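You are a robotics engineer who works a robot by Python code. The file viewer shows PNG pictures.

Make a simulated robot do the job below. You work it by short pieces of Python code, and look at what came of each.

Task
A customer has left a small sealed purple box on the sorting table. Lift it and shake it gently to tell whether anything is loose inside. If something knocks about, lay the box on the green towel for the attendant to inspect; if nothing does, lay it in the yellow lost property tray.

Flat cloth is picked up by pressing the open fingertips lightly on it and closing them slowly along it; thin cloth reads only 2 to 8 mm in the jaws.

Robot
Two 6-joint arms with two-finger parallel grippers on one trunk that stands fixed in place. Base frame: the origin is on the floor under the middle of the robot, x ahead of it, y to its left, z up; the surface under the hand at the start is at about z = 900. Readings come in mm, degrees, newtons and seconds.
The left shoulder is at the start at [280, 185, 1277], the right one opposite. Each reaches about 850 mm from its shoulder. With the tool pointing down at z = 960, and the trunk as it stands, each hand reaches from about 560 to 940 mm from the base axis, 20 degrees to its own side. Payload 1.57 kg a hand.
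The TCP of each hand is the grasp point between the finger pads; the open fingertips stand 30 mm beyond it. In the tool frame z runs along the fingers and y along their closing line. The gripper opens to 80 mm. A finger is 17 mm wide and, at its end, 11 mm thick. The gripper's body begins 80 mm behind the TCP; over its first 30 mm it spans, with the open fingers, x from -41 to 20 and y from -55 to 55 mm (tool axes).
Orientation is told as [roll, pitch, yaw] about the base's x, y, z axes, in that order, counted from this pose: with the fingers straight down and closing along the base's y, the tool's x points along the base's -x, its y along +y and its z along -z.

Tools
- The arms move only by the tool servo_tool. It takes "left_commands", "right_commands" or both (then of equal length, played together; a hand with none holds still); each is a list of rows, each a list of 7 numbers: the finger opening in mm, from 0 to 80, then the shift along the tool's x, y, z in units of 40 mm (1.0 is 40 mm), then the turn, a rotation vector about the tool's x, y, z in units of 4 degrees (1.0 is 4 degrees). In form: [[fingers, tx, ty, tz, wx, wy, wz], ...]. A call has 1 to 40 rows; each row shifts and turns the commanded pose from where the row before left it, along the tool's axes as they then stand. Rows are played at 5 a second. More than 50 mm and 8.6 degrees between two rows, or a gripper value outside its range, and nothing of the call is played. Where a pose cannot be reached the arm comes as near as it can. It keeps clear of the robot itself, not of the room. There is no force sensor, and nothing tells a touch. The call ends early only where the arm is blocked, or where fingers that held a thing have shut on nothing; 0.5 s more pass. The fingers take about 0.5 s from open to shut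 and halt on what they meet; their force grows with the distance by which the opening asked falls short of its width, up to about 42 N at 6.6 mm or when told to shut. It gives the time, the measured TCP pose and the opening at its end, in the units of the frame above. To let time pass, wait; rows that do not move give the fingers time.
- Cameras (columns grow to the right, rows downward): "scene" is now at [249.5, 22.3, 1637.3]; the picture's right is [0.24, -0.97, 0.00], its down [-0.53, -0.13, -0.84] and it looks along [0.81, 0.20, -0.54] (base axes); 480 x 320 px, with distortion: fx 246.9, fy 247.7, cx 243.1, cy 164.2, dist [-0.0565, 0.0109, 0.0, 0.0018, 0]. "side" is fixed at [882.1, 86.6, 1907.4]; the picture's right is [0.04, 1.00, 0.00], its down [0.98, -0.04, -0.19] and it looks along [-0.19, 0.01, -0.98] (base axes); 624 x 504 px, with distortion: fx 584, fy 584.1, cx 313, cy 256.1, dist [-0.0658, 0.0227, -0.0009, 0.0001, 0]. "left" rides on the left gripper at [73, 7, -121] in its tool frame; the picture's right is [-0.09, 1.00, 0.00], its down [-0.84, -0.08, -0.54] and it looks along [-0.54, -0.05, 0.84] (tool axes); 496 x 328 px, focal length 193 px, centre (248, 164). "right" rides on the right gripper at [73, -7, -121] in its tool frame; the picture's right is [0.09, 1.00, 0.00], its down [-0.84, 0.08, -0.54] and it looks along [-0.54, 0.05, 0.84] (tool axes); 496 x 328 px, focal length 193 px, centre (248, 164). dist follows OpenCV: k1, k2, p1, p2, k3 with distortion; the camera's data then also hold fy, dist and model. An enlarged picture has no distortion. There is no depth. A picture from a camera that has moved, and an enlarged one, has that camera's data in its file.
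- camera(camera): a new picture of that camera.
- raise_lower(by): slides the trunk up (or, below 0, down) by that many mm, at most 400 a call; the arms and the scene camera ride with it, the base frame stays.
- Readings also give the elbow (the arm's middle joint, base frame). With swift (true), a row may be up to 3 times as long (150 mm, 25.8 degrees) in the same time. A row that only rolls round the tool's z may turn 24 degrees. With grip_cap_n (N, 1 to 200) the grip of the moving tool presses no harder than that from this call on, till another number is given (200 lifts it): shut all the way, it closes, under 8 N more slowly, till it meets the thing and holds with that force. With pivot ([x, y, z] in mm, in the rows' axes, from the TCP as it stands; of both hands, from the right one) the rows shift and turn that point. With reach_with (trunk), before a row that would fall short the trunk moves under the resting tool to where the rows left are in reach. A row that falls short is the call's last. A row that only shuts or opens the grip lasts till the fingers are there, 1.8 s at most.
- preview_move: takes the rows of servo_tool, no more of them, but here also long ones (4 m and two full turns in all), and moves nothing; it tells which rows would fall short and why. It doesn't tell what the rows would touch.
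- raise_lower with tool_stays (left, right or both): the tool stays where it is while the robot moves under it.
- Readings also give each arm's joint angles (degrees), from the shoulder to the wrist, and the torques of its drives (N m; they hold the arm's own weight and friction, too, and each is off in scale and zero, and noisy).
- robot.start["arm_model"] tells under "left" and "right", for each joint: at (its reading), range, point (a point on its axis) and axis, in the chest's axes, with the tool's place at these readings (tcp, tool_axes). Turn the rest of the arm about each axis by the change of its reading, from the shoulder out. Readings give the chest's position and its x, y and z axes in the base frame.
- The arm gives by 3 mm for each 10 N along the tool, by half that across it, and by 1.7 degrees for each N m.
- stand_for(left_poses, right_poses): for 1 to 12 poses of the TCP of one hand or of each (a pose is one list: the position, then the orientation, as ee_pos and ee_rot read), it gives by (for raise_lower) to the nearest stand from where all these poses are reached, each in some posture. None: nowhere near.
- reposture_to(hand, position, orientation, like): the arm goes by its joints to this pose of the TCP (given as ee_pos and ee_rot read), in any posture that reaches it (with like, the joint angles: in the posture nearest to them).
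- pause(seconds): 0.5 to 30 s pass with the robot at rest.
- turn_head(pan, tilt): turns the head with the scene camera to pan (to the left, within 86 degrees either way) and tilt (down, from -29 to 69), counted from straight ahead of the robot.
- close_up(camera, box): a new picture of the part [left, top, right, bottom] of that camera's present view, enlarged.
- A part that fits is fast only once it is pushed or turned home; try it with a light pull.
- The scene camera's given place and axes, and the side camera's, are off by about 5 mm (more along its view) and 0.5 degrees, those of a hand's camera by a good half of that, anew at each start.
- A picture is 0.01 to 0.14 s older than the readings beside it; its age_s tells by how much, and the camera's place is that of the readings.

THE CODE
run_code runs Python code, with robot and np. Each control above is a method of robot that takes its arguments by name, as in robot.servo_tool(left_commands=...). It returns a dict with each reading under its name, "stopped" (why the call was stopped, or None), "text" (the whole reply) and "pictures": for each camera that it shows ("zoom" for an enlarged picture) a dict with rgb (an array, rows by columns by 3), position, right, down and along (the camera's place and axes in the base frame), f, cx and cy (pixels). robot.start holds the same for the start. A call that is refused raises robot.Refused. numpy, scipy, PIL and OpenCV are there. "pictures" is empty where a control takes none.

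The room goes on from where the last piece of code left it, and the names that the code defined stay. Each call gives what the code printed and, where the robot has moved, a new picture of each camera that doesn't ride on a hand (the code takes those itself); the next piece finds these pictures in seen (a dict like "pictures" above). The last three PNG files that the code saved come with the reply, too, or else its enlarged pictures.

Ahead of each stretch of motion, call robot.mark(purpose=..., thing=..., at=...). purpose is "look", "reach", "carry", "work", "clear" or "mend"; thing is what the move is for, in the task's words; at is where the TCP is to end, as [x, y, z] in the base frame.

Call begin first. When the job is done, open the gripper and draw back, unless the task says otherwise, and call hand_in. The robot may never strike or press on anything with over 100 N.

Request:
begin()

```text
The code runs in /workdir/runs/start0.
t: 0.0
left_ee_pos: [524.1, 349.0, 1235.2]
left_ee_rot: [0.0, 0.0, 0.0]
left_gripper_width: 80.0
left_joint angles: [34.0, 0.6, 0.0, 125.9, 0.0, 53.5, -34.0]
left_joint torques: [-0.03, -7.05, -1.28, -5.61, -0.02, 0.0, 0.1]
left_elbow: [311.1, 204.9, 1608.7]
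right_ee_pos: [580.8, -180.6, 1235.9]
right_ee_rot: [0.0, 0.0, 0.0]
right_gripper_width: 79.9
right_joint angles: [-0.8, 1.7, 0.0, 124.5, 0.0, 53.8, 0.8]
right_joint torques: [-0.3, -7.13, 0.35, -5.17, -0.03, 0.13, -0.05]
right_elbow: [324.1, -183.7, 1603.0]
trunk travel left (down, up): [-872.0, 118.0]
chest position: [280.0, 1.2, 1277.2]
chest axes: [[1.0, -0.0002, -0.0001], [0.0002, 1.0, 0.0], [0.0001, 0.0, 1.0]]
head pan, tilt: [14.1, 32.8]
at 0 s; pictures: scene, side
```

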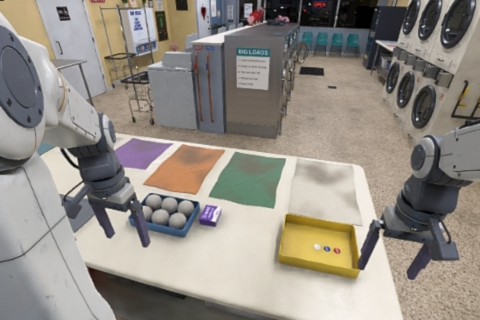

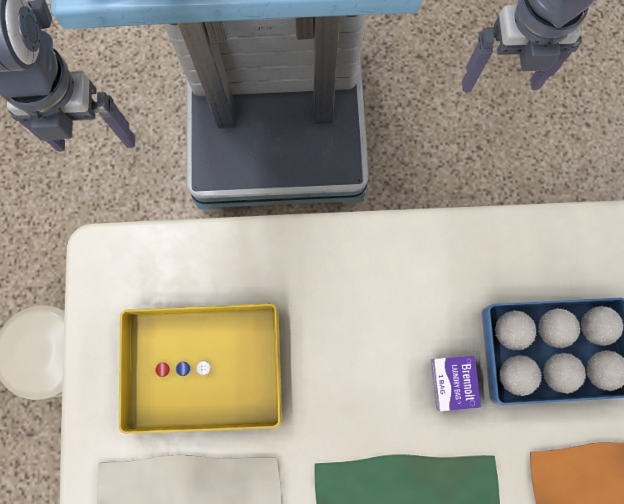

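```python
print(robot.start.keys())
print(robot.start['text'])
print(robot.start['arm_model'])
for k,v in robot.start['pictures'].items():
    print(k,{a:b for a,b in v.items() if a!='rgb'})
from PIL import Image
z1=robot.close_up(camera='side',box=[405,335,525,432]); 
z2=robot.close_up(camera='scene',box=[170,185,260,245])
print(z1['text'],z2['text'])
for z in (z1,z2): print({a:b for a,b in z['pictures']['zoom'].items() if a!='rgb'}, z['pictures']['zoom']['rgb'].shape)
```

```text
dict_keys(['stopped', 'text', 't', 'left_ee_pos', 'left_ee_rot', 'left_gripper_width', 'left_joint angles', 'left_joint torques', 'left_elbow', 'right_ee_pos', 'right_ee_rot', 'right_gripper_width', 'right_joint angles', 'right_joint torques', 'right_elbow', 'trunk travel left (down, up)', 'chest position', 'chest axes', 'head pan, tilt', 'pictures', 'arm_model'])
t: 0.0
left_ee_pos: [524.1, 349.0, 1235.2]
left_ee_rot: [0.0, 0.0, 0.0]
left_gripper_width: 80.0
left_joint angles: [34.0, 0.6, 0.0, 125.9, 0.0, 53.5, -34.0]
left_joint torques: [-0.03, -7.05, -1.28, -5.61, -0.02, 0.0, 0.1]
left_elbow: [311.1, 204.9, 1608.7]
right_ee_pos: [580.8, -180.6, 1235.9]
right_ee_rot: [0.0, 0.0, 0.0]
right_gripper_width: 79.9
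right_joint angles: [-0.8, 1.7, 0.0, 124.5, 0.0, 53.8, 0.8]
right_joint torques: [-0.3, -7.13, 0.35, -5.17, -0.03, 0.13, -0.05]
right_elbow: [324.1, -183.7, 1603.0]
trunk travel left (down, up): [-872.0, 118.0]
chest position: [280.0, 1.2, 1277.2]
chest axes: [[1.0, -0.0002, -0.0001], [0.0002, 1.0, 0.0], [0.0001, 0.0, 1.0]]
head pan, tilt: [14.1, 32.8]
{'left': {'at': [33.99, 0.63, 0.0, 125.91, -0.01, 53.46, -34.0], 'range': [[-112.0, 112.0], [-18.0, 155.0], [0.0, 0.0], [2.0, 147.0], [-164.0, 164.0], [-115.0, 115.0], [-172.0, 172.0]], 'point': [[-0.1, 185.0, -99.9], [-0.1, 185.0, 0.1], [0.8, 185.6, 98.7], [32.3, 206.8, 328.3], [111.9, 260.5, 301.3], [243.9, 349.5, 183.4], [243.9, 349.5, 113.4]], 'axis': [[-0.0001, 0.0, 1.0], [-0.559, 0.8291, 0.0], [0.0, 0.0, 0.0], [-0.559, 0.8291, 0.0], [-0.6662, -0.4492, 0.5953], [-0.559, 0.8292, 0.0001], [0.0, -0.0001, 1.0]], 'slides': [False, False, False, False, False, False, False], 'tcp': [243.9, 349.5, -41.6], 'tool_axes': [[-1.0, 0.0002, 0.0], [0.0002, 1.0, 0.0001], [0.0, 0.0001, -1.0]]}, 'right': {'at': [-0.79, 1.72, 0.0, 124.47, -0.01, 53.81, 0.8], 'range': [[-112.0, 112.0], [-18.0, 155.0], [0.0, 0.0], [2.0, 147.0], [-164.0, 164.0], [-115.0, 115.0], [-172.0, 172.0]], 'point': [[-0.1, -185.0, -99.9], [-0.1, -185.0, 0.1], [2.9, -185.0, 98.7], [45.2, -184.4, 327.5], [141.4, -183.1, 301.1], [301.3, -180.9, 184.1], [301.3, -180.9, 114.1]], 'axis': [[0.0001, 0.0, -1.0], [-0.0138, 0.9999, 0.0], [0.0, 0.0, 0.0], [-0.0138, 0.9999, 0.0], [0.807, 0.0111, -0.5904], [-0.0138, 0.9999, -0.0001], [0.0001, -0.0001, -1.0]], 'slides': [False, False, False, False, False, False, False], 'tcp': [301.3, -180.9, -40.9], 'tool_axes': [[-1.0, 0.0001, -0.0001], [0.0001, 1.0, -0.0001], [0.0001, -0.0001, -1.0]]}}
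scene {'position': array([ 249.5,   22.3, 1637.3]), 'right': array([ 0.2429, -0.97  ,  0.    ]), 'down': array([-0.5262, -0.1318, -0.8401]), 'along': array([ 0.8149,  0.2041, -0.5425]), 'f': 246.9, 'cx': 243.1, 'cy': 164.2, 'fy': 247.7, 'dist': array([-0.0565,  0.0109,  0.    ,  0.0018,  0.    ]), 'model': 'radial', 'age_s': 0.023}
right {'position': array([ 509.1, -188.3, 1356.7]), 'right': array([-9.310e-02,  9.957e-01,  5.000e-04]), 'down': array([0.8375, 0.078 , 0.5409]), 'along': array([ 0.5386,  0.0508, -0.8411]), 'f': 193.0, 'cx': 248.0, 'cy': 164.0, 'age_s': 0.041}
left {'position': array([ 450.9,  356. , 1356.5]), 'right': array([ 9.140e-02,  9.958e-01, -6.000e-04]), 'down': array([ 0.8373, -0.0766,  0.5414]), 'along': array([ 0.539 , -0.05  , -0.8408]), 'f': 193.0, 'cx': 248.0, 'cy': 164.0, 'age_s': 0.047}
side {'position': array([ 882.1,   86.6, 1907.4]), 'right': array([0.0393, 0.9992, 0.    ]), 'down': array([ 0.9805, -0.0386, -0.1928]), 'along': array([-0.1926,  0.0076, -0.9812]), 'f': 584.0, 'cx': 313.0, 'cy': 256.1, 'fy': 584.1, 'dist': array([-0.0658,  0.0227, -0.0009,  0.0001,  0.    ]), 'model': 'radial', 'age_s': 0.037}
5.06 times; it has an f, cx and cy of its own 5.27 times; it has an f, cx and cy of its own
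{'position': array([ 882.1,   86.6, 1907.4]), 'right': array([0.0393, 0.9992, 0.    ]), 'down': array([ 0.9805, -0.0386, -0.1928]), 'along': array([-0.1926,  0.0076, -0.9812]), 'f': 2956.5, 'cx': -466.0, 'cy': -400.9, 'age_s': 0.037} (503, 624, 3)
{'position': array([ 249.5,   22.3, 1637.3]), 'right': array([ 0.2429, -0.97  ,  0.    ]), 'down': array([-0.5262, -0.1318, -0.8401]), 'along': array([ 0.8149,  0.2041, -0.5425]), 'f': 1301.2, 'cx': 390.5, 'cy': -109.5, 'age_s': 0.023} (320, 480, 3)
at 0 s; pictures: 002_zoom.png, 003_zoom.png
```

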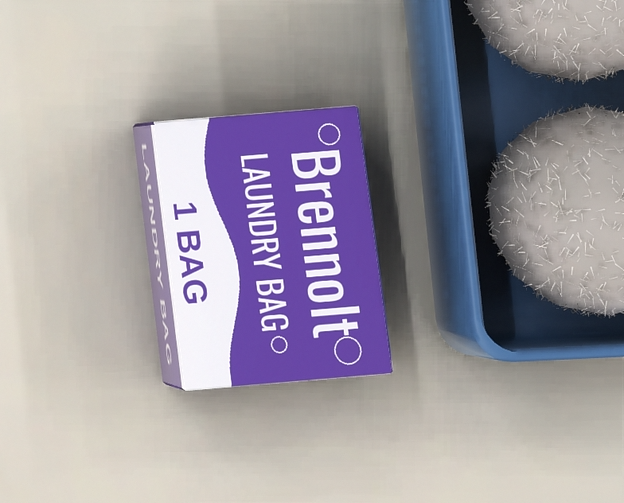

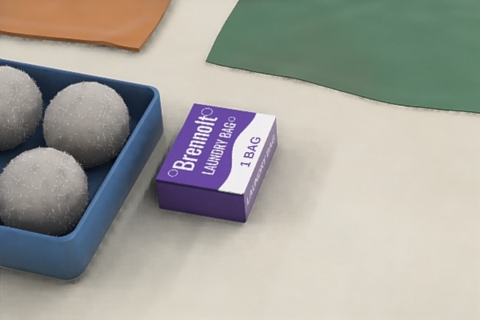

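```python
import cv2
from scipy.spatial.transform import Rotation as Rot
def ray(p,u,v):
    if 'dist' in p:
        K=np.array([[p['f'],0,p['cx']],[0,p['fy'],p['cy']],[0,0,1]])
        x,y=cv2.undistortPoints(np.array([[[u,v]]],float),K,np.array(p['dist']))[0,0]
    else:
        x,y=(u-p['cx'])/p['f'],(v-p['cy'])/p['f']
    d=p['along']+x*p['right']+y*p['down']
    return np.array(p['position']),d/np.linalg.norm(d)
def tri(*rs):
    A=np.zeros((3,3));b=np.zeros(3)
    for o,d in rs:
        M=np.eye(3)-np.outer(d,d);A+=M;b+=M@o
    x=np.linalg.solve(A,b)
    return x,[round(float(np.linalg.norm(np.cross(x-o,d))),1) for o,d in rs]
def onz(p,u,v,z):
    o,d=ray(p,u,v);return o+d*(z-o[2])/d[2]
def proj(p,X):
    d=np.array(X,float)-p['position'];x,y=d@p['right']/(d@p['along']),d@p['down']/(d@p['along'])
    return p['cx']+p['f']*x,p['cy']+p['f']*y
np.set_printoptions(precision=1,suppress=True)
A=z1['pictures']['zoom'];B=z2['pictures']['zoom']
for a,b in [((152,122),(245,196)),((358,106),(155,180)),((392,373),(194,103)),((183,390),(276,116)),((133,124),(245,222)),((164,383),(278,142)),((490,353),(157,89))]:
    print(tri(ray(A,*a),ray(B,*b)))
S=robot.start['pictures']['side'];C=robot.start['pictures']['scene']
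for a,b in [((276,305),(279,255)),((120,311),(359,270)),((120,432),(353,225)),((281,427),(286,214)),((315,463),(275,208)),((495,456),(209,196))]:
    print(tri(ray(S,*a),ray(C,*b)))
print([onz(C,*u,900) for u in [(209,196),(275,208),(286,158),(235,152)]])
Image.fromarray(robot.start['pictures']['left']['rgb']).resize((992,656)).save('l.png')
z3=robot.close_up(camera='scene',box=[190,140,370,280]);Image.fromarray(z3['pictures']['zoom']['rgb']).resize((960,640)).save('s.png')
z4=robot.close_up(camera='side',box=[110,290,300,445]);Image.fromarray(z4['pictures']['zoom']['rgb']).save('t.png')
```

```text
(array([871.6, 285.8, 944.4]), [0.3, 0.3])
(array([869. , 352.8, 946.2]), [1.3, 1.3])
(array([952.1, 355.2, 947.4]), [1.1, 1.1])
(array([954.8, 289.1, 946.3]), [0.9, 0.9])
(array([871.5, 286.2, 917.4]), [1.5, 1.5])
(array([954.4, 288.7, 919.4]), [0.9, 0.9])
(array([946.3, 382.3, 961. ]), [1.0, 1.0])
(array([774.2,  31.7, 955.3]), [1.4, 1.4])
(array([ 775.3, -220.4,  957.9]), [5.2, 5.2])
(array([ 967.6, -220.2,  958. ]), [2.4, 2.4])
(array([968.4,  31.5, 955.7]), [1.1, 1.1])
(array([1030.9,   81.8,  919.7]), [2.2, 2.2])
(array([1032.9,  376.5,  923.1]), [1.2, 1.2])
[array([1058.1,  386.6,  900. ]), array([1052.6,   81.2,  900. ]), array([1480.1,   77.1,  900. ]), array([1474.9,  379. ,  900. ])]
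at 0 s; pictures: l.png, s.png, t.png
```

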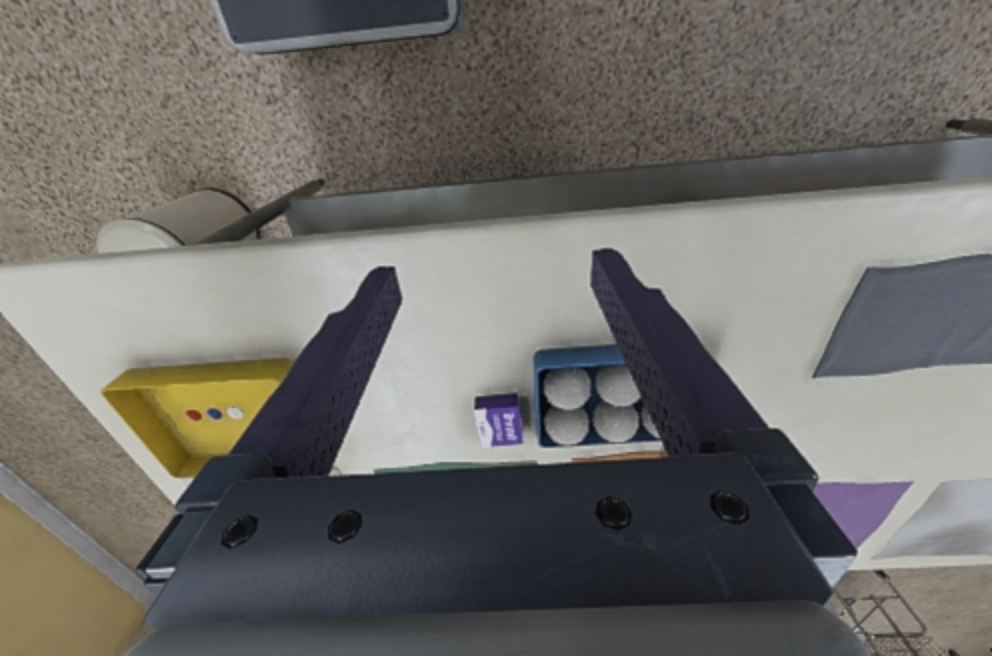

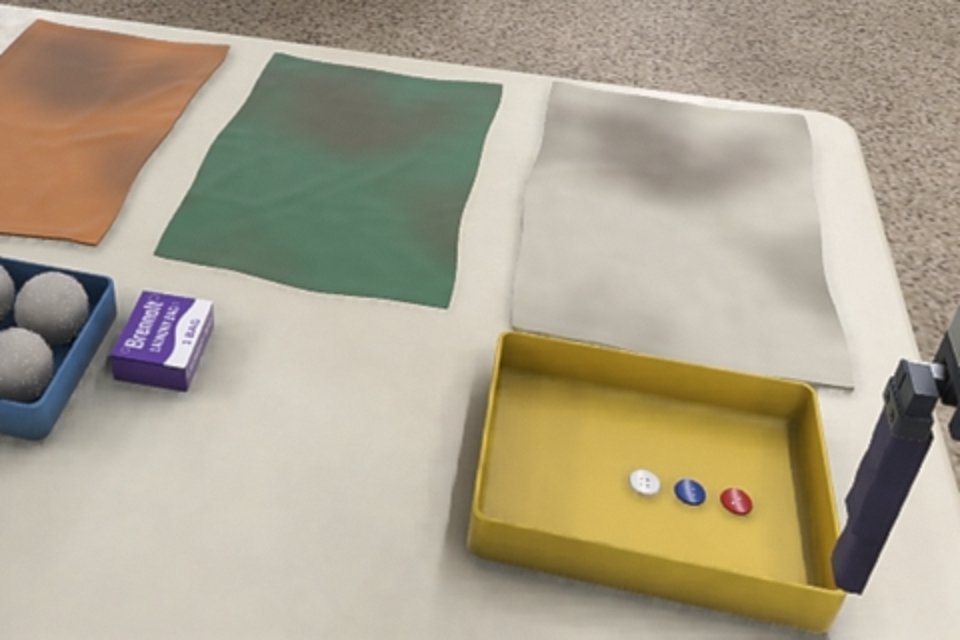

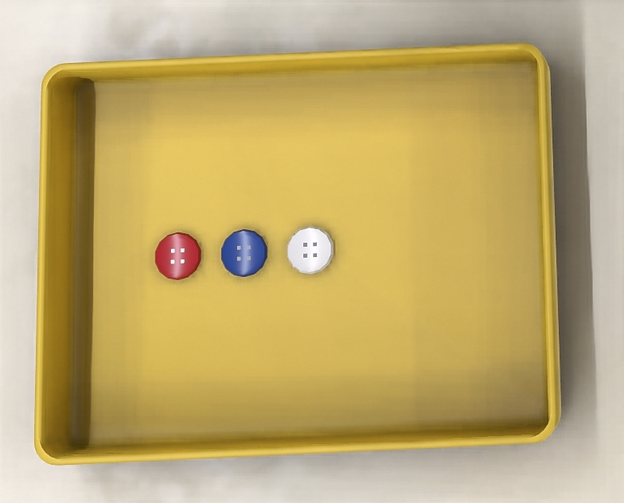

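```python
print([m for m in dir(robot) if not m.startswith('_')])
r=robot.camera(camera='left');print(r.keys(),r['text'])
L=r['pictures']['left']
z5=robot.close_up(camera='left',box=[215,185,295,238]);print({a:b for a,b in z5['pictures']['zoom'].items() if a!='rgb'})
for t in (30,40,45,50,55,60):
    for pos,yaw in (([890,320,945],2),([1050,220,947],2),([1070,200,947],2),([1085,200,947],2),([850,-20,950],0)):
        try:
            q=robot.stand_for(left_poses=[pos+[0,-t,yaw]]);print(t,pos,q['text'])
        except Exception as e: print(t,pos,e)
```

```text
['Refused', 'start']
dict_keys(['stopped', 'text', 'taken', 'pictures']) taken
{'position': array([ 450.9,  356. , 1356.5]), 'right': array([ 0.1,  1. , -0. ]), 'down': array([ 0.8, -0.1,  0.5]), 'along': array([ 0.5, -0.1, -0.8]), 'f': 1194.5, 'cx': 204.7, 'cy': -130.0, 'age_s': 0.047}
30 [890, 320, 945] by: -100.0
30 [1050, 220, 947] by: None
30 [1070, 200, 947] by: None
30 [1085, 200, 947] by: None
30 [850, -20, 950] by: -100.0
40 [890, 320, 945] by: -100.0
40 [1050, 220, 947] by: None
40 [1070, 200, 947] by: None
40 [1085, 200, 947] by: None
40 [850, -20, 950] by: 0.0
45 [890, 320, 945] by: 0.0
45 [1050, 220, 947] by: None
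45 [1070, 200, 947] by: None
45 [1085, 200, 947] by: None
45 [850, -20, 950] by: 0.0
50 [890, 320, 945] by: 0.0
50 [1050, 220, 947] by: None
50 [1070, 200, 947] by: None
50 [1085, 200, 947] by: None
50 [850, -20, 950] by: 0.0
55 [890, 320, 945] by: 0.0
55 [1050, 220, 947] by: -200.0
55 [1070, 200, 947] by: None
55 [1085, 200, 947] by: None
55 [850, -20, 950] by: 0.0
60 [890, 320, 945] by: 0.0
60 [1050, 220, 947] by: -200.0
60 [1070, 200, 947] by: None
60 [1085, 200, 947] by: None
60 [850, -20, 950] by: 0.0
at 0 s; pictures: scene, side, 007_zoom.png
```

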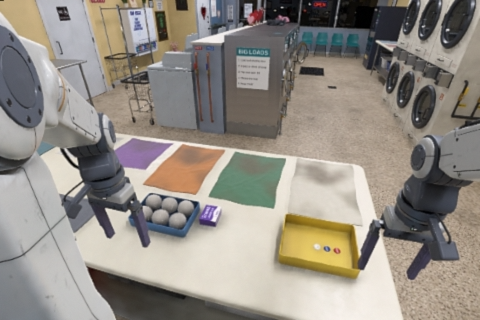

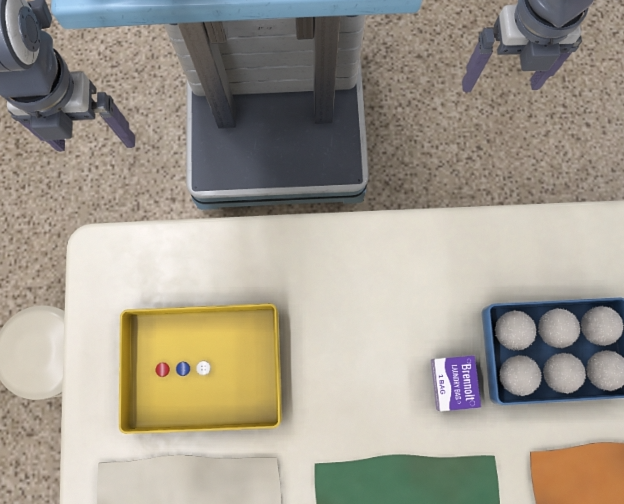

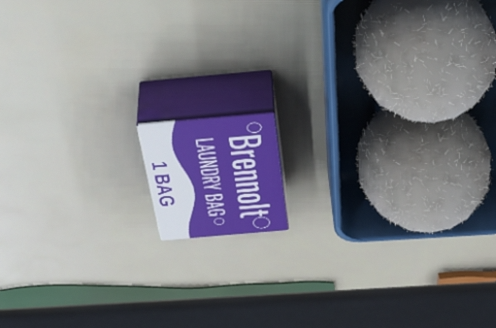

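```python
D=z5['pictures']['zoom']
for a,b,d in [((152,122),(245,196),(137,123)),((358,106),(155,180),(275,112)),((392,373),(194,103),(289,229)),((183,390),(276,116),(161,240)),((133,124),(245,222),(140,82))]:
    print(tri(ray(A,*a),ray(D,*d)),tri(ray(B,*b),ray(D,*d)),tri(ray(A,*a),ray(B,*b),ray(D,*d)))
print(tri(ray(S,495,456),ray(D,334,282)))
a=robot.close_up(camera='scene',box=[40,130,190,260])['pictures']['zoom'];Image.fromarray(a['rgb']).resize((960,640)).save('a.png')
b=robot.close_up(camera='scene',box=[330,150,480,290])['pictures']['zoom'];Image.fromarray(b['rgb']).resize((960,640)).save('b.png')
c=robot.close_up(camera='side',box=[0,0,190,160])['pictures']['zoom'];Image.fromarray(c['rgb']).save('c.png')
```

```text
(array([870.6, 286.1, 929.3]), [2.6, 2.6]) (array([867.5, 285.6, 939.9]), [6.1, 6.1]) (array([871. , 286.3, 936.6]), [1.0, 5.9, 6.6])
(array([868.5, 353.9, 929.9]), [2.1, 2.1]) (array([863.2, 352.8, 943.3]), [6.3, 6.3]) (array([868.5, 353.9, 938. ]), [0.7, 6.3, 6.6])
(array([953. , 356.5, 930.5]), [2.3, 2.3]) (array([949.5, 355.7, 940.9]), [6.7, 6.7]) (array([952.6, 356.4, 938.2]), [0.4, 6.5, 6.9])
(array([955.3, 288.8, 930.8]), [2.7, 2.7]) (array([950.1, 288.6, 942.1]), [6.4, 6.4]) (array([954.9, 289.4, 938.1]), [0.9, 6.2, 6.9])
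(array([870.8, 286. , 899.8]), [2.3, 2.3]) (array([864.1, 286.2, 915.8]), [6.7, 6.7]) (array([870.7, 286.8, 908.9]), [1.1, 6.7, 7.3])
(array([1035.1,  380.8,  901.8]), [3.2, 3.2])
at 0 s; pictures: a.png, b.png, c.png
```

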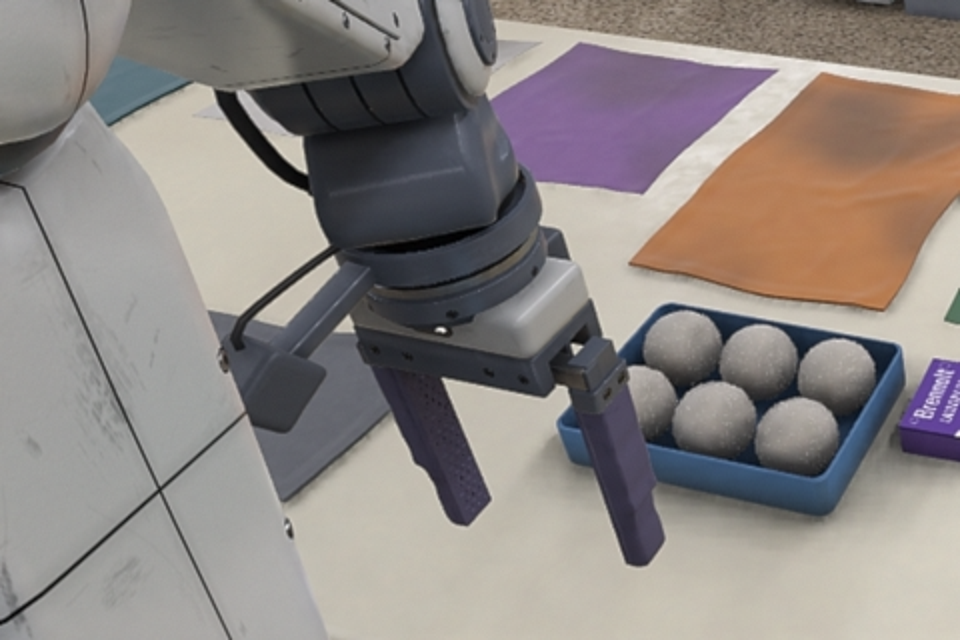

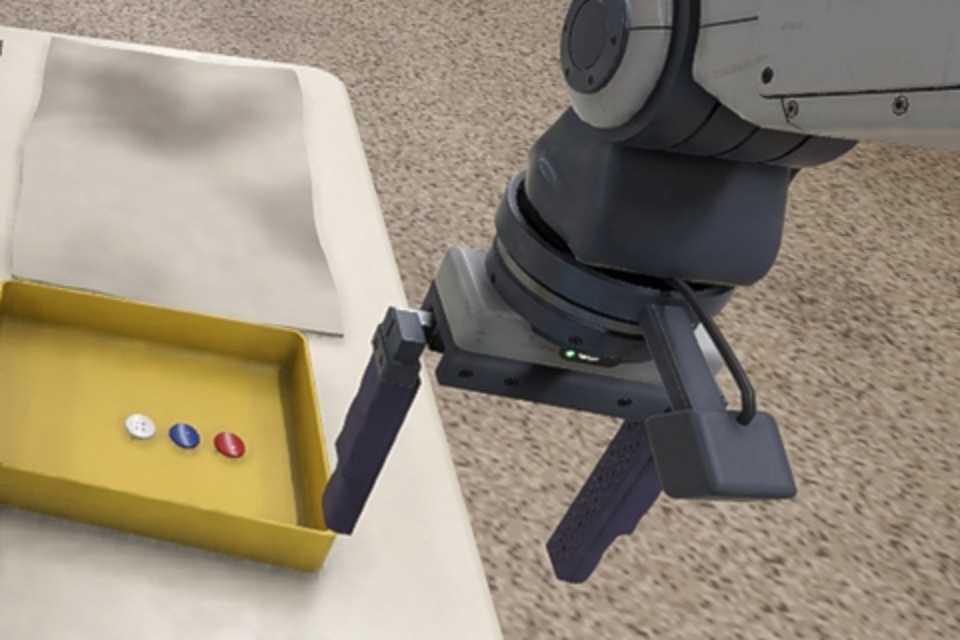

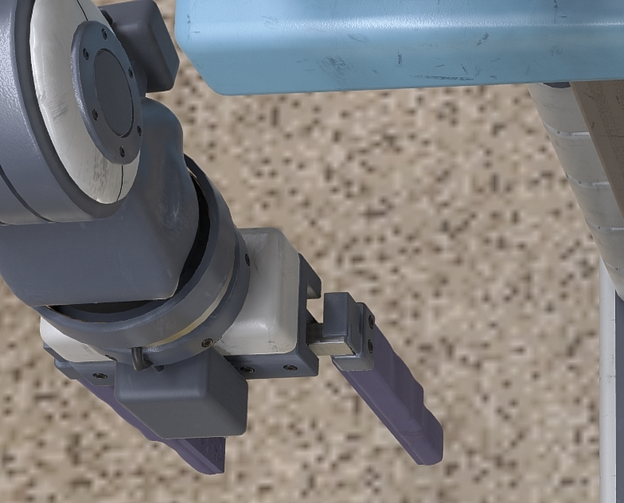

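```python
from scipy.optimize import least_squares
M=robot.start['arm_model']['left']
R0=np.diag([-1.,1,-1])
def Rof(rpy): return Rot.from_euler('xyz',rpy,degrees=True).as_matrix()@R0
def rpyof(R): return Rot.from_matrix(R@R0.T).as_euler('xyz',degrees=True)
chest=np.array(robot.start['chest position'])
def fk(q,chest=chest,full=False):
    R=np.eye(3);t=np.zeros(3);ax=[];pt=[]
    for i in range(7):
        a=np.array(M['axis'][i]);p=np.array(M['point'][i])
        ax.append(R@a);pt.append(R@p+t+chest)
        if np.linalg.norm(a)<.5: continue
        Ri=Rot.from_rotvec(a/np.linalg.norm(a)*np.radians(q[i]-M['at'][i])).as_matrix()
        t=t+R@(p-Ri@p);R=R@Ri
    P=R@np.array(M['tcp'])+t+chest;RR=R@np.array(M['tool_axes']).T
    return (P,RR,np.array(ax),np.array(pt)) if full else (P,RR)
def ik(P,R,q0,chest=chest):
    idx=[0,1,3,4,5,6]
    def f(x):
        q=np.zeros(7);q[idx]=x;p,r=fk(q,chest)
        return np.r_[p-P,200*Rot.from_matrix(r@R.T).as_rotvec()]
    lo=np.array(M['range'])[idx,0];hi=np.array(M['range'])[idx,1]
    s=least_squares(f,np.clip(np.array(q0,float)[idx],lo+.1,hi-.1),bounds=(lo,hi))
    q=np.zeros(7);q[idx]=s.x;return q,round(float(np.linalg.norm(s.fun)),1)
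q0=[15,70,0,80,0,-30,0]
for dz in (0,-100,-200):
  for P,o in [([800,318,1000],[0,-55,2]),([880,320,928],[0,-55,2]),([860,250,1050],[0,-55,2]),([1050,200,932],[0,-55,1]),([1070,200,932],[0,-55,1]),([850,0,932],[0,-55,-18])]:
    print(dz,P,ik(np.array(P),Rof(o),q0,chest+[0,0,dz]))
print([onz(S,*u,902) for u in [(315,463),(360,459),(400,455),(450,456),(495,456),(300,213),(500,205)]])
```

```text
0 [800, 318, 1000] (array([ 20.5,  58.9,   0. , 116.5, -19.6, -50.6,   1.9]), 0.0)
0 [880, 320, 928] (array([ 17. ,  74.7,   0. ,  90.5, -19. , -40.9,   5.8]), 0.0)
0 [860, 250, 1050] (array([  8.3,  52.7,   0. , 110.7,  -8.2, -38.6,   2.9]), 0.0)
0 [1050, 200, 932] (array([  1. , 104.1,   0. ,  13.1,   0.2,   7.7,  -0.3]), 0.5)
0 [1070, 200, 932] (array([  1. , 103.9,   0. ,  13.1,   0. ,   6.6,  -0. ]), 18.6)
0 [850, 0, 932] (array([-18.1,  72.9,   0. ,  96. ,   0.1, -43.9,  -0. ]), 0.0)
-100 [800, 318, 1000] (array([ 20.5,  41.6,   0. , 122.5, -23.7, -40.2,   7.7]), 0.0)
-100 [880, 320, 928] (array([ 17. ,  58.8,   0. , 100.7, -21.5, -35.4,   9. ]), 0.0)
-100 [860, 250, 1050] (array([  8.3,  37.4,   0. , 113.6, -11.6, -26.3,   6.8]), 0.0)
-100 [1050, 200, 932] (array([ 1. , 79.3,  0. , 46.8, -1.8, -1. ,  1.8]), 0.0)
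-100 [1070, 200, 932] (array([ 1. , 86.6,  0. , 30.4,  0. ,  8. , -0. ]), 0.0)
-100 [850, 0, 932] (array([-18.1,  56.7,   0. , 105.9,   0.2, -37.5,  -0.1]), 0.0)
-200 [800, 318, 1000] (array([ 20.5,  25.8,   0. , 122.4, -36. , -26.2,  22.2]), 0.0)
-200 [880, 320, 928] (array([ 17. ,  44.2,   0. , 104.8, -29.1, -25.9,  17.8]), 0.0)
-200 [860, 250, 1050] (array([  8.3,  24.7,   0. , 110.5, -27.1, -11.3,  23.1]), 0.0)
-200 [1050, 200, 932] (array([ 1. , 66.6,  0. , 53.3,  0.4,  5.1, -0.4]), 0.0)
-200 [1070, 200, 932] (array([ 1. , 72.4,  0. , 40.6,  0. , 11.9, -0. ]), 0.0)
-200 [850, 0, 932] (array([-18.1,  41.6,   0. , 109.8,   0.2, -26.3,  -0.1]), 0.0)
[array([1033.4,   84. ,  902. ]), array([1030. ,  158.7,  902. ]), array([1026.5,  225.4,  902. ]), array([1032.1,  308.5,  902. ]), array([1035.9,  383.9,  902. ]), array([605.7,  74.3, 902. ]), array([604.5, 434. , 902. ])]
at 0 s; pictures: none, as the robot has not moved
```

```python
qp,e=ik(np.array([825,319,985]),Rof([0,-55,2]),q0);print(qp,e)
qs=np.array(M['at'])
for s in np.linspace(0,1,11):
    p,r=fk(qs+(qp-qs)*s);print(p,rpyof(r))
```

```text
[ 19.3  62.4   0.  109.8 -19.3 -47.6   3.1] 0.0
[ 523.9  350.7 1235.6] [ 0.  0. -0.]
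[ 562.8  372.7 1210.7] [ 4.1 -4.   0.8]
[ 601.9  389.7 1185.3] [ 7.4 -8.6  0.9]
[ 640.5  401.1 1159.5] [ 10.  -13.6   0.5]
[ 677.9  406.5 1133.3] [ 11.9 -19.   -0.2]
[ 713.2  405.7 1107.1] [ 13.  -24.7  -1.1]
[ 745.4  398.8 1081. ] [ 13.2 -30.7  -2.1]
[ 773.6  386.  1055.3] [ 12.3 -36.8  -2.7]
[ 796.8  367.8 1030.5] [ 10.1 -43.   -2.6]
[ 814.1  345.1 1006.9] [  6.3 -49.1  -1.3]
[825. 319. 985.] [ -0. -55.   2.]
at 0 s; pictures: none, as the robot has not moved
```

```python
qp,e=ik(np.array([815,318,1000]),Rof([0,-55,2]),q0)
robot.mark(purpose='reach',thing='purple box',at=[882,320,929])
r=robot.reposture_to(hand='left',position=[815,318,1000],orientation=[0,-55,2],like=[float(x) for x in qp])
print(r['text'])
L=robot.camera(camera='left')['pictures']['left'];Image.fromarray(L['rgb']).resize((992,656)).save('l.png')
print(proj(L,[912,321,930]))
u,v=proj(L,[900,321,920])
E=robot.close_up(camera='left',box=[int(u-75),int(v-50),int(u+75),int(v+50)])['pictures']['zoom'];Image.fromarray(E['rgb']).resize((992,656)).save('e.png');print(E['rgb'].shape)
```

```text
t: 2.9
left_ee_pos: [815.9, 317.4, 1000.3]
left_ee_rot: [0.3, -55.0, 1.7]
left_gripper_width: 80.0
left_joint angles: [19.8, 59.4, 0.0, 113.5, -19.5, -48.2, 2.7]
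left_joint torques: [0.23, -15.9, -1.24, -3.35, -0.04, -1.0, 0.14]
left_elbow: [562.3, 285.6, 1413.0]
right_ee_pos: [580.9, -180.5, 1235.8]
right_ee_rot: [0.0, 0.0, 0.0]
right_gripper_width: 79.9
right_joint angles: [-0.8, 1.7, 0.0, 124.5, 0.0, 53.8, 0.8]
right_joint torques: [-0.35, -6.51, 0.48, -5.18, 0.0, 0.09, -0.04]
right_elbow: [324.1, -183.7, 1603.0]
trunk travel left (down, up): [-872.0, 118.0]
chest position: [280.0, 1.3, 1277.2]
chest axes: [[1.0, 0.0, -0.0001], [0.0, 1.0, 0.0], [0.0001, 0.0, 1.0]]
head pan, tilt: [14.1, 32.8]
(np.float64(247.57251735002794), np.float64(107.12657388628314))
(328, 496, 3)
at 3 s; pictures: scene, side, l.png, e.png
```

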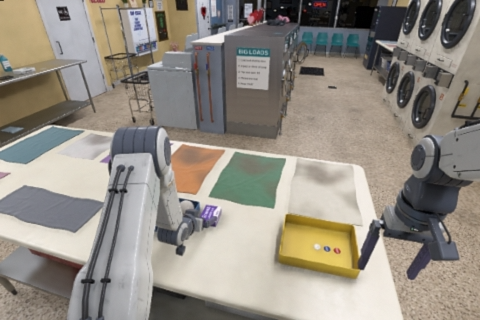

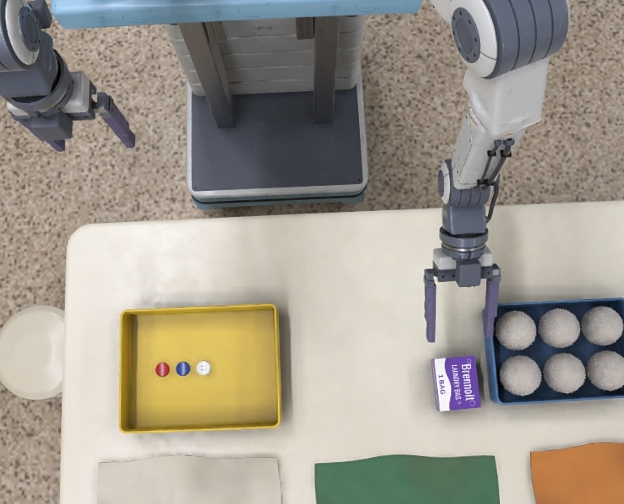

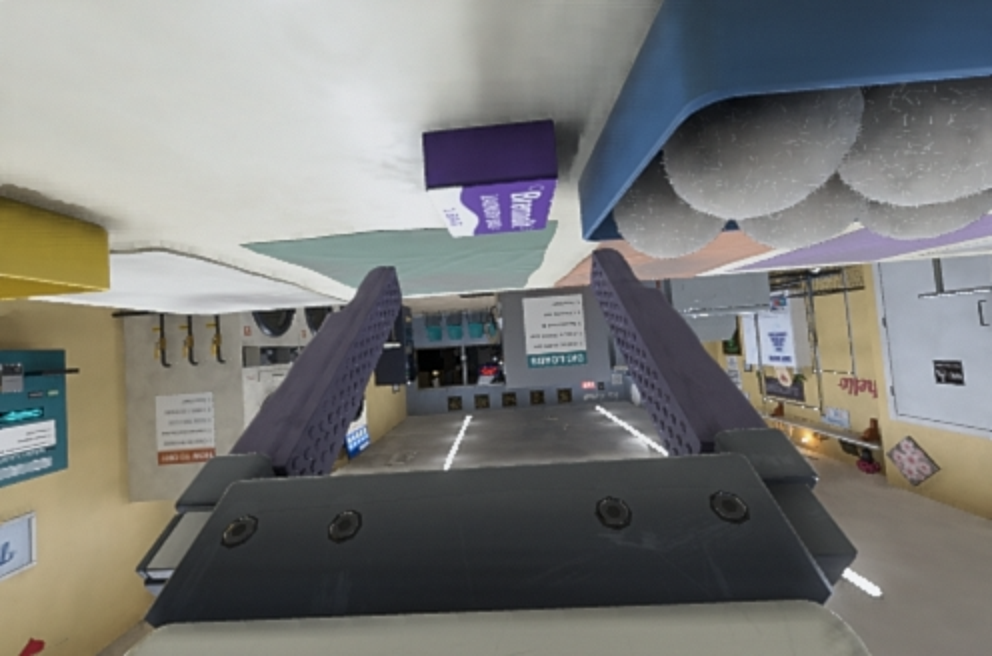

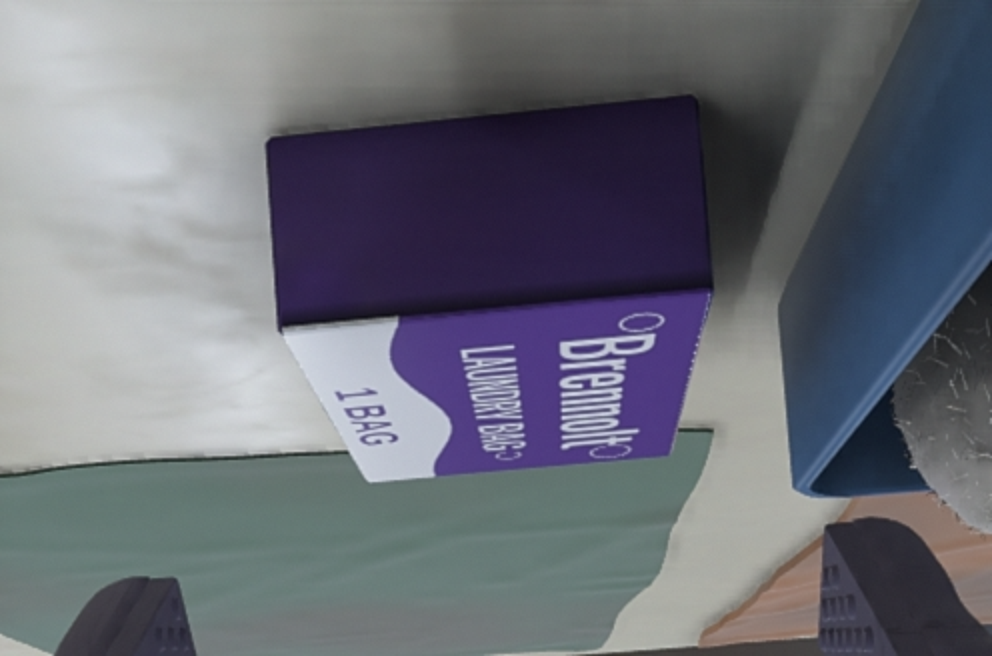

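```python
for a,d,e in [((152,122),(137,123),(281,329)),((358,106),(275,112),(712,290)),((392,373),(289,229),(671,456)),((183,390),(161,240),(368,483)),((133,124),(140,82),(267,138))]:
    e=np.array(e)/2
    print(tri(ray(A,*a),ray(E,*e)),tri(ray(D,*d),ray(E,*e)))
print(tri(ray(S,495,456),ray(E,713/2,430/2)),tri(ray(D,334,282),ray(E,713/2,430/2)))
print(tri(ray(A,490,353),ray(E,803/2,492/2)))
# fingertips as seen (inner faces)
P=np.array(r['left_ee_pos']);R=Rof(r['left_ee_rot'])
for s in (-1,1): print(np.array(proj(E,P+R@[8.5,s*40,30]))*2,np.array(proj(E,P+R@[0,s*40,30]))*2)
base=[]
for i in range(5):
    q=robot.pause(seconds=0.5);base.append(q['left_joint torques']);print(q['t'],q['left_joint torques'],q['right_joint torques'],q['left_ee_pos'],q['left_ee_rot'])
```

```text
(array([871.2, 287.4, 928.5]), [1.3, 1.3]) (array([870.4, 285. , 928.4]), [1.3, 1.3])
(array([869.1, 355.2, 928.9]), [1.0, 1.0]) (array([866.8, 352.9, 930. ]), [1.0, 1.0])
(array([953.6, 357.9, 930.2]), [1.0, 1.0]) (array([950.2, 355.4, 931.3]), [1.1, 1.1])
(array([956. , 290.2, 930.1]), [1.4, 1.4]) (array([954.5, 287.6, 930.2]), [1.4, 1.4])
(array([871.3, 287.4, 897.5]), [1.3, 1.3]) (array([873.6, 284.5, 895.6]), [1.2, 1.2])
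(array([1036.2,  382.4,  900.2]), [1.9, 1.9]) (array([1033.6,  379. ,  900.9]), [1.2, 1.2])
(array([948. , 385.6, 942.3]), [1.5, 1.5])
[194.2 591.3] [208.5 649.5]
[812.8 537.8] [810.3 598.9]
3.4 [0.05, -16.38, -1.22, -3.02, 0.02, -0.87, 0.08] [-0.42, -6.9, 0.35, -5.24, -0.02, 0.13, -0.05] [816.1, 317.2, 1000.0] [0.2, -55.0, 1.7]
3.9 [-0.02, -16.49, -1.27, -3.01, 0.02, -0.92, 0.09] [-0.25, -6.86, 0.47, -5.15, -0.02, 0.11, -0.05] [816.1, 317.3, 1000.1] [0.3, -55.0, 1.7]
4.5 [0.02, -16.2, -1.23, -3.06, 0.02, -0.93, 0.09] [-0.26, -6.99, 0.4, -5.21, -0.02, 0.1, -0.06] [816.1, 317.3, 1000.1] [0.3, -55.0, 1.7]
5.0 [0.01, -16.19, -1.26, -3.04, 0.02, -0.92, 0.1] [-0.5, -6.94, 0.37, -5.22, -0.02, 0.11, -0.06] [816.1, 317.3, 1000.1] [0.3, -55.0, 1.7]
5.5 [0.01, -16.18, -1.32, -3.06, 0.02, -0.92, 0.09] [-0.36, -6.94, 0.44, -5.2, -0.02, 0.12, -0.08] [816.1, 317.3, 1000.1] [0.3, -55.0, 1.7]
at 5 s; pictures: scene, side
```

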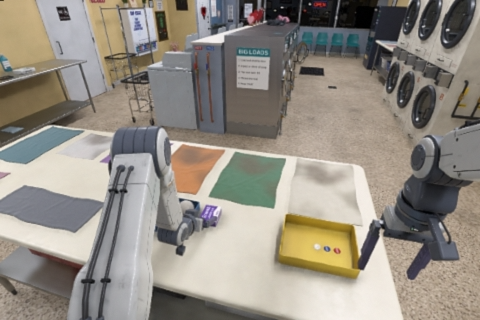

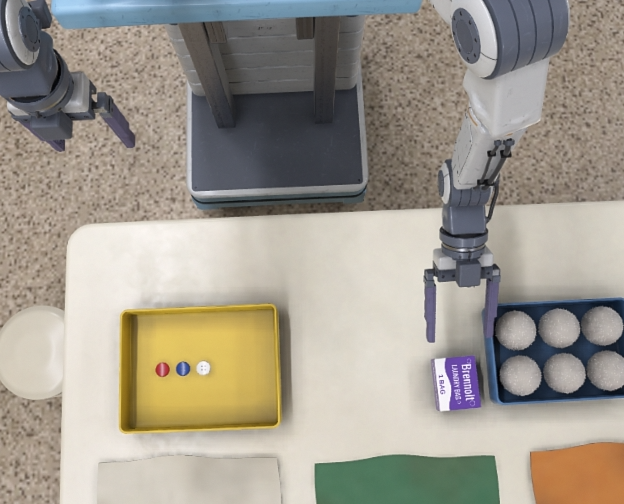

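```python
def pose(r): return np.array(r['left_ee_pos'],float),Rof(r['left_ee_rot'])
def rows_from(P,R,poses,g):
    out=[]
    for i,(p,rr) in enumerate(poses):
        gi=g[i] if hasattr(g,'__len__') else g
        out.append([float(gi)]+[float(x) for x in R.T@(p-P)/40]+[float(x) for x in np.degrees(Rot.from_matrix(R.T@rr).as_rotvec())/4])
        P,R=p,rr
    return out
def line(P,R,P1,R1,n,ease=True):
    w=Rot.from_matrix(R.T@R1).as_rotvec();o=[]
    for i in range(1,n+1):
        s=i/n
        if ease: s=(1-np.cos(np.pi*s))/2
        o.append((P+(np.array(P1,float)-P)*s,R@Rot.from_rotvec(w*s).as_matrix()))
    return o
P,R=pose(q)
G=np.array([882,319.5,929.]);RG=Rof([0,-55,1.8])
rows=rows_from(P,R,line(P,R,G,RG,8),80)
print(robot.preview_move(left_commands=rows)['text'])
robot.mark(purpose='reach',thing='purple box',at=G.tolist())
r=robot.servo_tool(left_commands=rows);print(r['text'])
L=robot.camera(camera='left')['pictures']['left'];Image.fromarray(L['rgb']).resize((992,656)).save('l.png')
c=robot.close_up(camera='side',box=[395,315,535,428])['pictures']['zoom'];Image.fromarray(c['rgb']).save('c.png')
```

```text
every row is in reach
t: 7.5
left_ee_pos: [881.0, 320.3, 928.1]
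left_ee_rot: [0.2, -55.0, 1.7]
left_gripper_width: 80.0
left_joint angles: [17.2, 74.7, 0.0, 90.3, -19.3, -40.7, 5.8]
left_joint torques: [-0.24, -17.8, -1.24, -3.69, 0.13, -1.02, 0.04]
left_elbow: [592.7, 281.2, 1330.5]
right_ee_pos: [580.9, -180.5, 1235.8]
right_ee_rot: [0.0, 0.0, 0.0]
right_gripper_width: 79.9
right_joint angles: [-0.8, 1.7, 0.0, 124.5, 0.0, 53.8, 0.8]
right_joint torques: [-0.37, -6.53, 0.37, -5.25, -0.02, 0.13, -0.04]
right_elbow: [324.1, -183.7, 1603.0]
left joints allow a turn about the tool's z of: [180.0, -160.0]
trunk travel left (down, up): [-872.0, 118.0]
chest position: [280.1, 1.2, 1277.1]
chest axes: [[1.0, 0.0, -0.0001], [0.0, 1.0, 0.0], [0.0001, 0.0, 1.0]]
head pan, tilt: [14.1, 32.8]
at 7 s; pictures: scene, side, l.png, c.png
```

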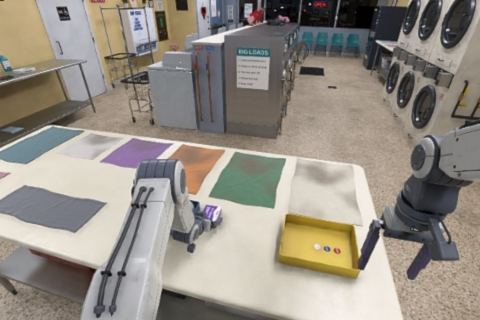

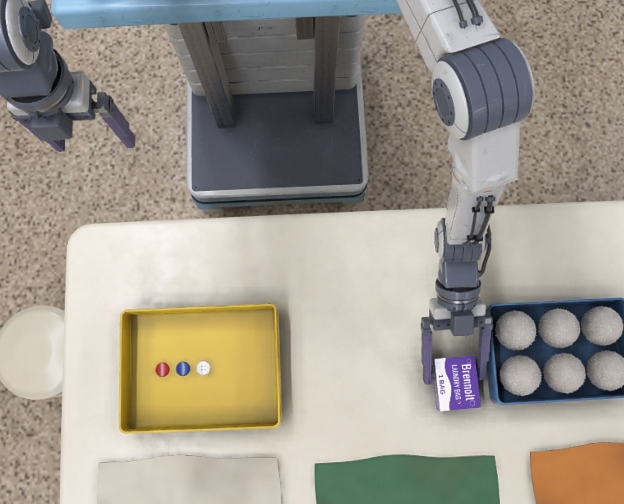

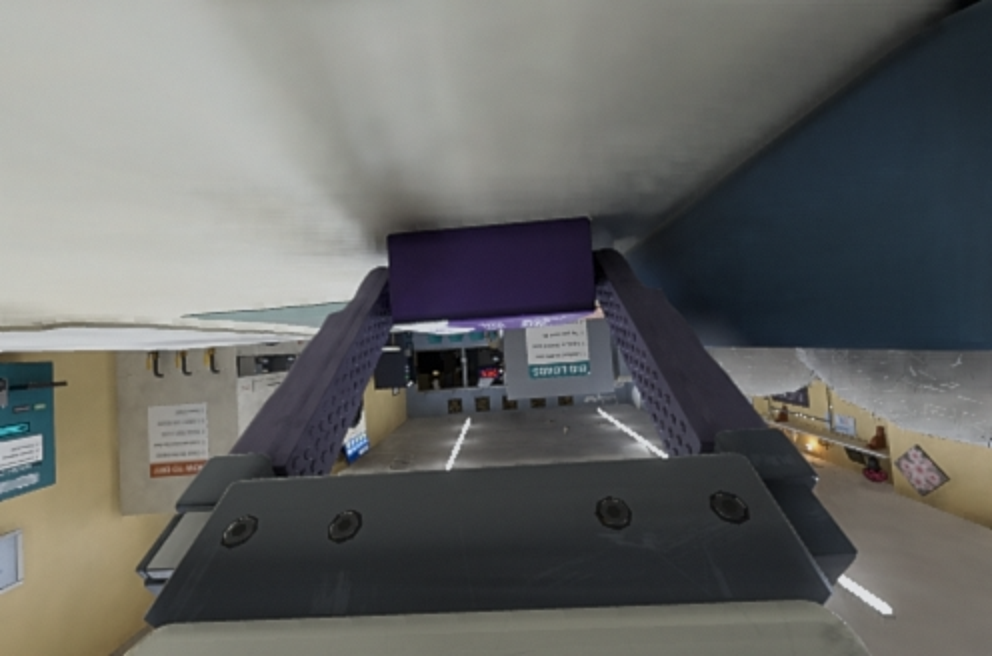

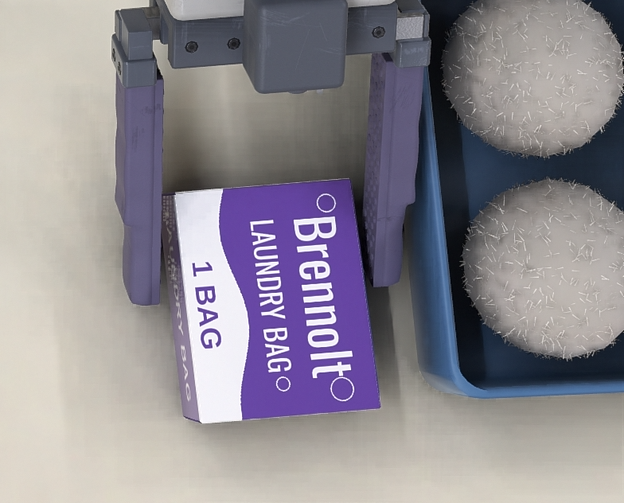

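```python
r=robot.servo_tool(left_commands=[[0,0,0,0,0,0,0]],grip_cap_n=25);print(r['text'])
Lg=robot.camera(camera='left')['pictures']['left']
Pg,Rg=pose(r)
if 60<r['left_gripper_width']<72:
    H=np.array([830,195,1080.]);RH=Rof([0,-55,1])
    P,R=pose(r);w=Rot.from_matrix(R.T@RH).as_rotvec();ps=[]
    for i in range(1,11):
        s=(1-np.cos(np.pi*i/10))/2
        ps.append(((1-s)**2*P+2*s*(1-s)*(P+[0,0,130])+s*s*H,R@Rot.from_rotvec(w*s).as_matrix()))
    robot.mark(purpose='carry',thing='purple box',at=H.tolist())
    r=robot.servo_tool(left_commands=rows_from(P,R,ps,0));print(r['text'])
    L=robot.camera(camera='left')['pictures']['left'];Image.fromarray(np.vstack([Lg['rgb'],L['rgb']])).resize((744,984)).save('l.png')
    def rest(n):
        T=[]
        for i in range(n):
            q=robot.pause(seconds=0.5);T.append(q['left_joint torques']);print(q['t'],q['left_joint torques'],q['left_ee_pos'],q['left_ee_rot'],q['left_gripper_width'])
        return np.array(T),q
    T0,q=rest(5)
```

```text
t: 8.2
left_ee_pos: [881.0, 320.2, 927.9]
left_ee_rot: [-0.2, -55.1, 2.0]
left_gripper_width: 67.0
left_joint angles: [17.3, 74.8, 0.0, 90.2, -19.6, -40.8, 6.2]
left_joint torques: [0.36, -17.59, -1.23, -4.08, -0.02, -0.93, 0.15]
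left_elbow: [592.7, 281.2, 1330.5]
right_ee_pos: [580.9, -180.5, 1235.8]
right_ee_rot: [0.0, 0.0, 0.0]
right_gripper_width: 79.9
right_joint angles: [-0.8, 1.7, 0.0, 124.5, 0.0, 53.8, 0.8]
right_joint torques: [-0.43, -6.99, 0.33, -5.15, -0.01, 0.11, -0.05]
right_elbow: [324.1, -183.7, 1603.0]
left joints allow a turn about the tool's z of: [180.0, -160.0]
trunk travel left (down, up): [-872.0, 118.0]
chest position: [280.0, 1.2, 1277.2]
chest axes: [[1.0, 0.0, -0.0001], [0.0, 1.0, 0.0], [0.0001, 0.0, 1.0]]
head pan, tilt: [14.1, 32.8]
t: 10.7
left_ee_pos: [828.8, 195.7, 1080.4]
left_ee_rot: [-0.1, -55.0, 1.1]
left_gripper_width: 66.2
left_joint angles: [1.2, 45.3, 0.0, 120.2, -0.3, -40.5, 0.2]
left_joint torques: [-0.32, -15.8, -1.24, -3.76, -0.02, -1.12, 0.11]
left_elbow: [538.8, 192.3, 1481.5]
right_ee_pos: [580.9, -180.6, 1235.7]
right_ee_rot: [0.0, 0.0, 0.0]
right_gripper_width: 79.9
right_joint angles: [-0.8, 1.7, 0.0, 124.5, 0.0, 53.8, 0.8]
right_joint torques: [-0.25, -7.28, 0.35, -5.09, 0.03, 0.09, -0.1]
right_elbow: [324.1, -183.7, 1603.0]
left joints allow a turn about the tool's z of: [170.0, -170.0]
trunk travel left (down, up): [-872.0, 118.0]
chest position: [280.0, 1.2, 1277.1]
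chest axes: [[1.0, 0.0001, -0.0001], [-0.0001, 1.0, 0.0], [0.0001, 0.0, 1.0]]
head pan, tilt: [14.1, 32.8]
11.2 [0.11, -15.29, -1.26, -4.06, -0.01, -1.07, 0.09] [829.0, 195.6, 1080.6] [-0.2, -55.0, 1.1] 66.2
11.7 [-0.02, -15.3, -1.25, -3.97, -0.01, -1.08, 0.09] [829.0, 195.7, 1080.6] [-0.2, -55.0, 1.1] 66.2
12.2 [-0.03, -15.41, -1.29, -3.93, -0.01, -1.09, 0.09] [829.0, 195.7, 1080.5] [-0.2, -55.0, 1.1] 66.2
12.7 [0.01, -15.43, -1.25, -3.97, -0.01, -1.08, 0.09] [829.0, 195.7, 1080.5] [-0.2, -55.0, 1.1] 66.2
13.2 [0.01, -15.4, -1.26, -3.95, -0.01, -1.08, 0.1] [829.0, 195.7, 1080.5] [-0.2, -55.0, 1.1] 66.2
at 13 s; pictures: scene, side, l.png
```

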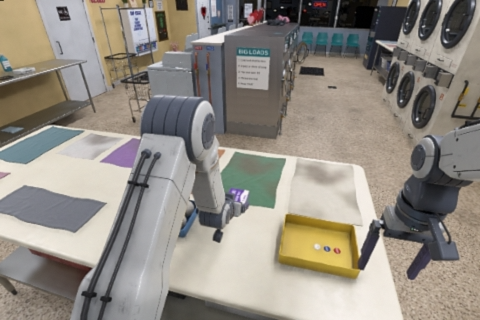

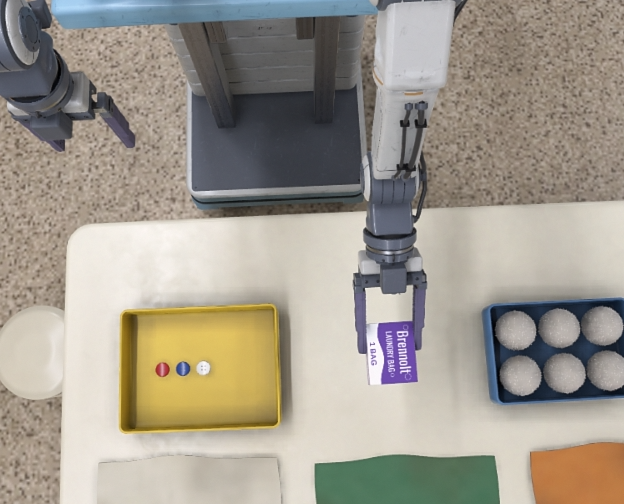

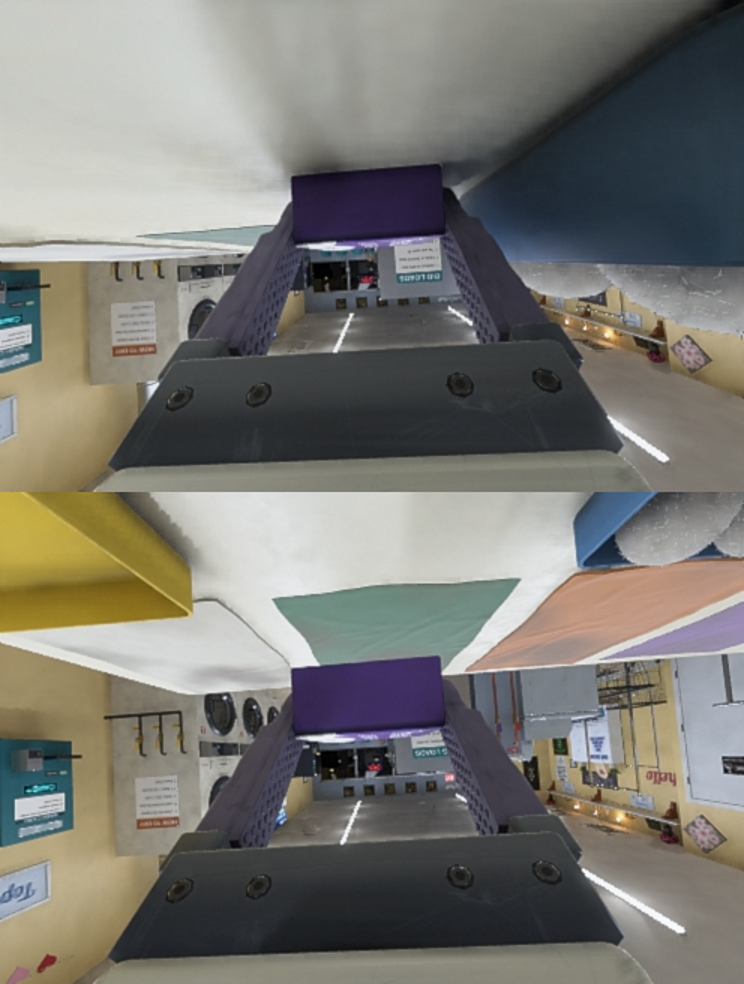

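```python
P,R=pose(q)
d=np.array([1.,0,0])
offs=[45,45,-45,-45,45,45,-45,-45,45,45,-45,-45,0]
rows=rows_from(P,R,[(P+d*o,R) for o in offs],0)
print(robot.preview_move(left_commands=rows)['text'])
robot.mark(purpose='work',thing='purple box',at=P.tolist())
r=robot.servo_tool(left_commands=rows,swift=True);print(r['text'],r.keys())
T1,q=rest(5)
L=robot.camera(camera='left')['pictures']['left'];Image.fromarray(np.vstack([Lg['rgb'],L['rgb']])).resize((744,984)).save('l.png')
```

```text
every row is in reach
t: 16.5
left_ee_pos: [826.6, 196.9, 1082.6]
left_ee_rot: [-0.2, -55.0, 1.1]
left_gripper_width: 66.2
left_joint angles: [1.5, 44.7, 0.0, 121.2, -0.7, -40.9, 0.3]
left_joint torques: [0.13, -14.89, -1.25, -4.13, -0.09, -1.04, 0.11]
left_elbow: [536.7, 190.5, 1486.9]
right_ee_pos: [580.9, -180.4, 1235.8]
right_ee_rot: [0.0, 0.0, 0.0]
right_gripper_width: 79.9
right_joint angles: [-0.8, 1.7, 0.0, 124.5, 0.0, 53.8, 0.8]
right_joint torques: [-0.47, -6.92, 0.47, -5.06, -0.01, 0.08, -0.07]
right_elbow: [324.1, -183.7, 1603.0]
left joints allow a turn about the tool's z of: [170.0, -170.0]
trunk travel left (down, up): [-872.0, 118.0]
chest position: [280.0, 1.2, 1277.2]
chest axes: [[1.0, 0.0001, -0.0001], [-0.0001, 1.0, 0.0], [0.0001, 0.0, 1.0]]
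head pan, tilt: [14.1, 32.8] dict_keys(['stopped', 'text', 't', 'left_ee_pos', 'left_ee_rot', 'left_gripper_width', 'left_joint angles', 'left_joint torques', 'left_elbow', 'right_ee_pos', 'right_ee_rot', 'right_gripper_width', 'right_joint angles', 'right_joint torques', 'right_elbow', "left joints allow a turn about the tool's z of", 'trunk travel left (down, up)', 'chest position', 'chest axes', 'head pan, tilt', 'pictures'])
17.0 [0.01, -15.39, -1.24, -3.78, -0.01, -1.11, 0.09] [826.8, 197.0, 1082.6] [-0.2, -55.0, 1.1] 66.2
17.5 [-0.09, -15.38, -1.27, -3.92, -0.01, -1.07, 0.08] [826.7, 196.9, 1082.6] [-0.2, -55.0, 1.1] 66.2
18.0 [-0.09, -15.27, -1.24, -3.94, -0.02, -1.09, 0.1] [826.7, 197.0, 1082.6] [-0.2, -55.0, 1.1] 66.2
18.5 [-0.04, -15.22, -1.23, -3.89, -0.01, -1.08, 0.09] [826.7, 197.0, 1082.6] [-0.2, -55.0, 1.1] 66.2
19.0 [-0.04, -15.35, -1.27, -3.88, -0.01, -1.06, 0.09] [826.7, 197.0, 1082.6] [-0.2, -55.0, 1.1] 66.2
at 19 s; pictures: scene, side, l.png
```

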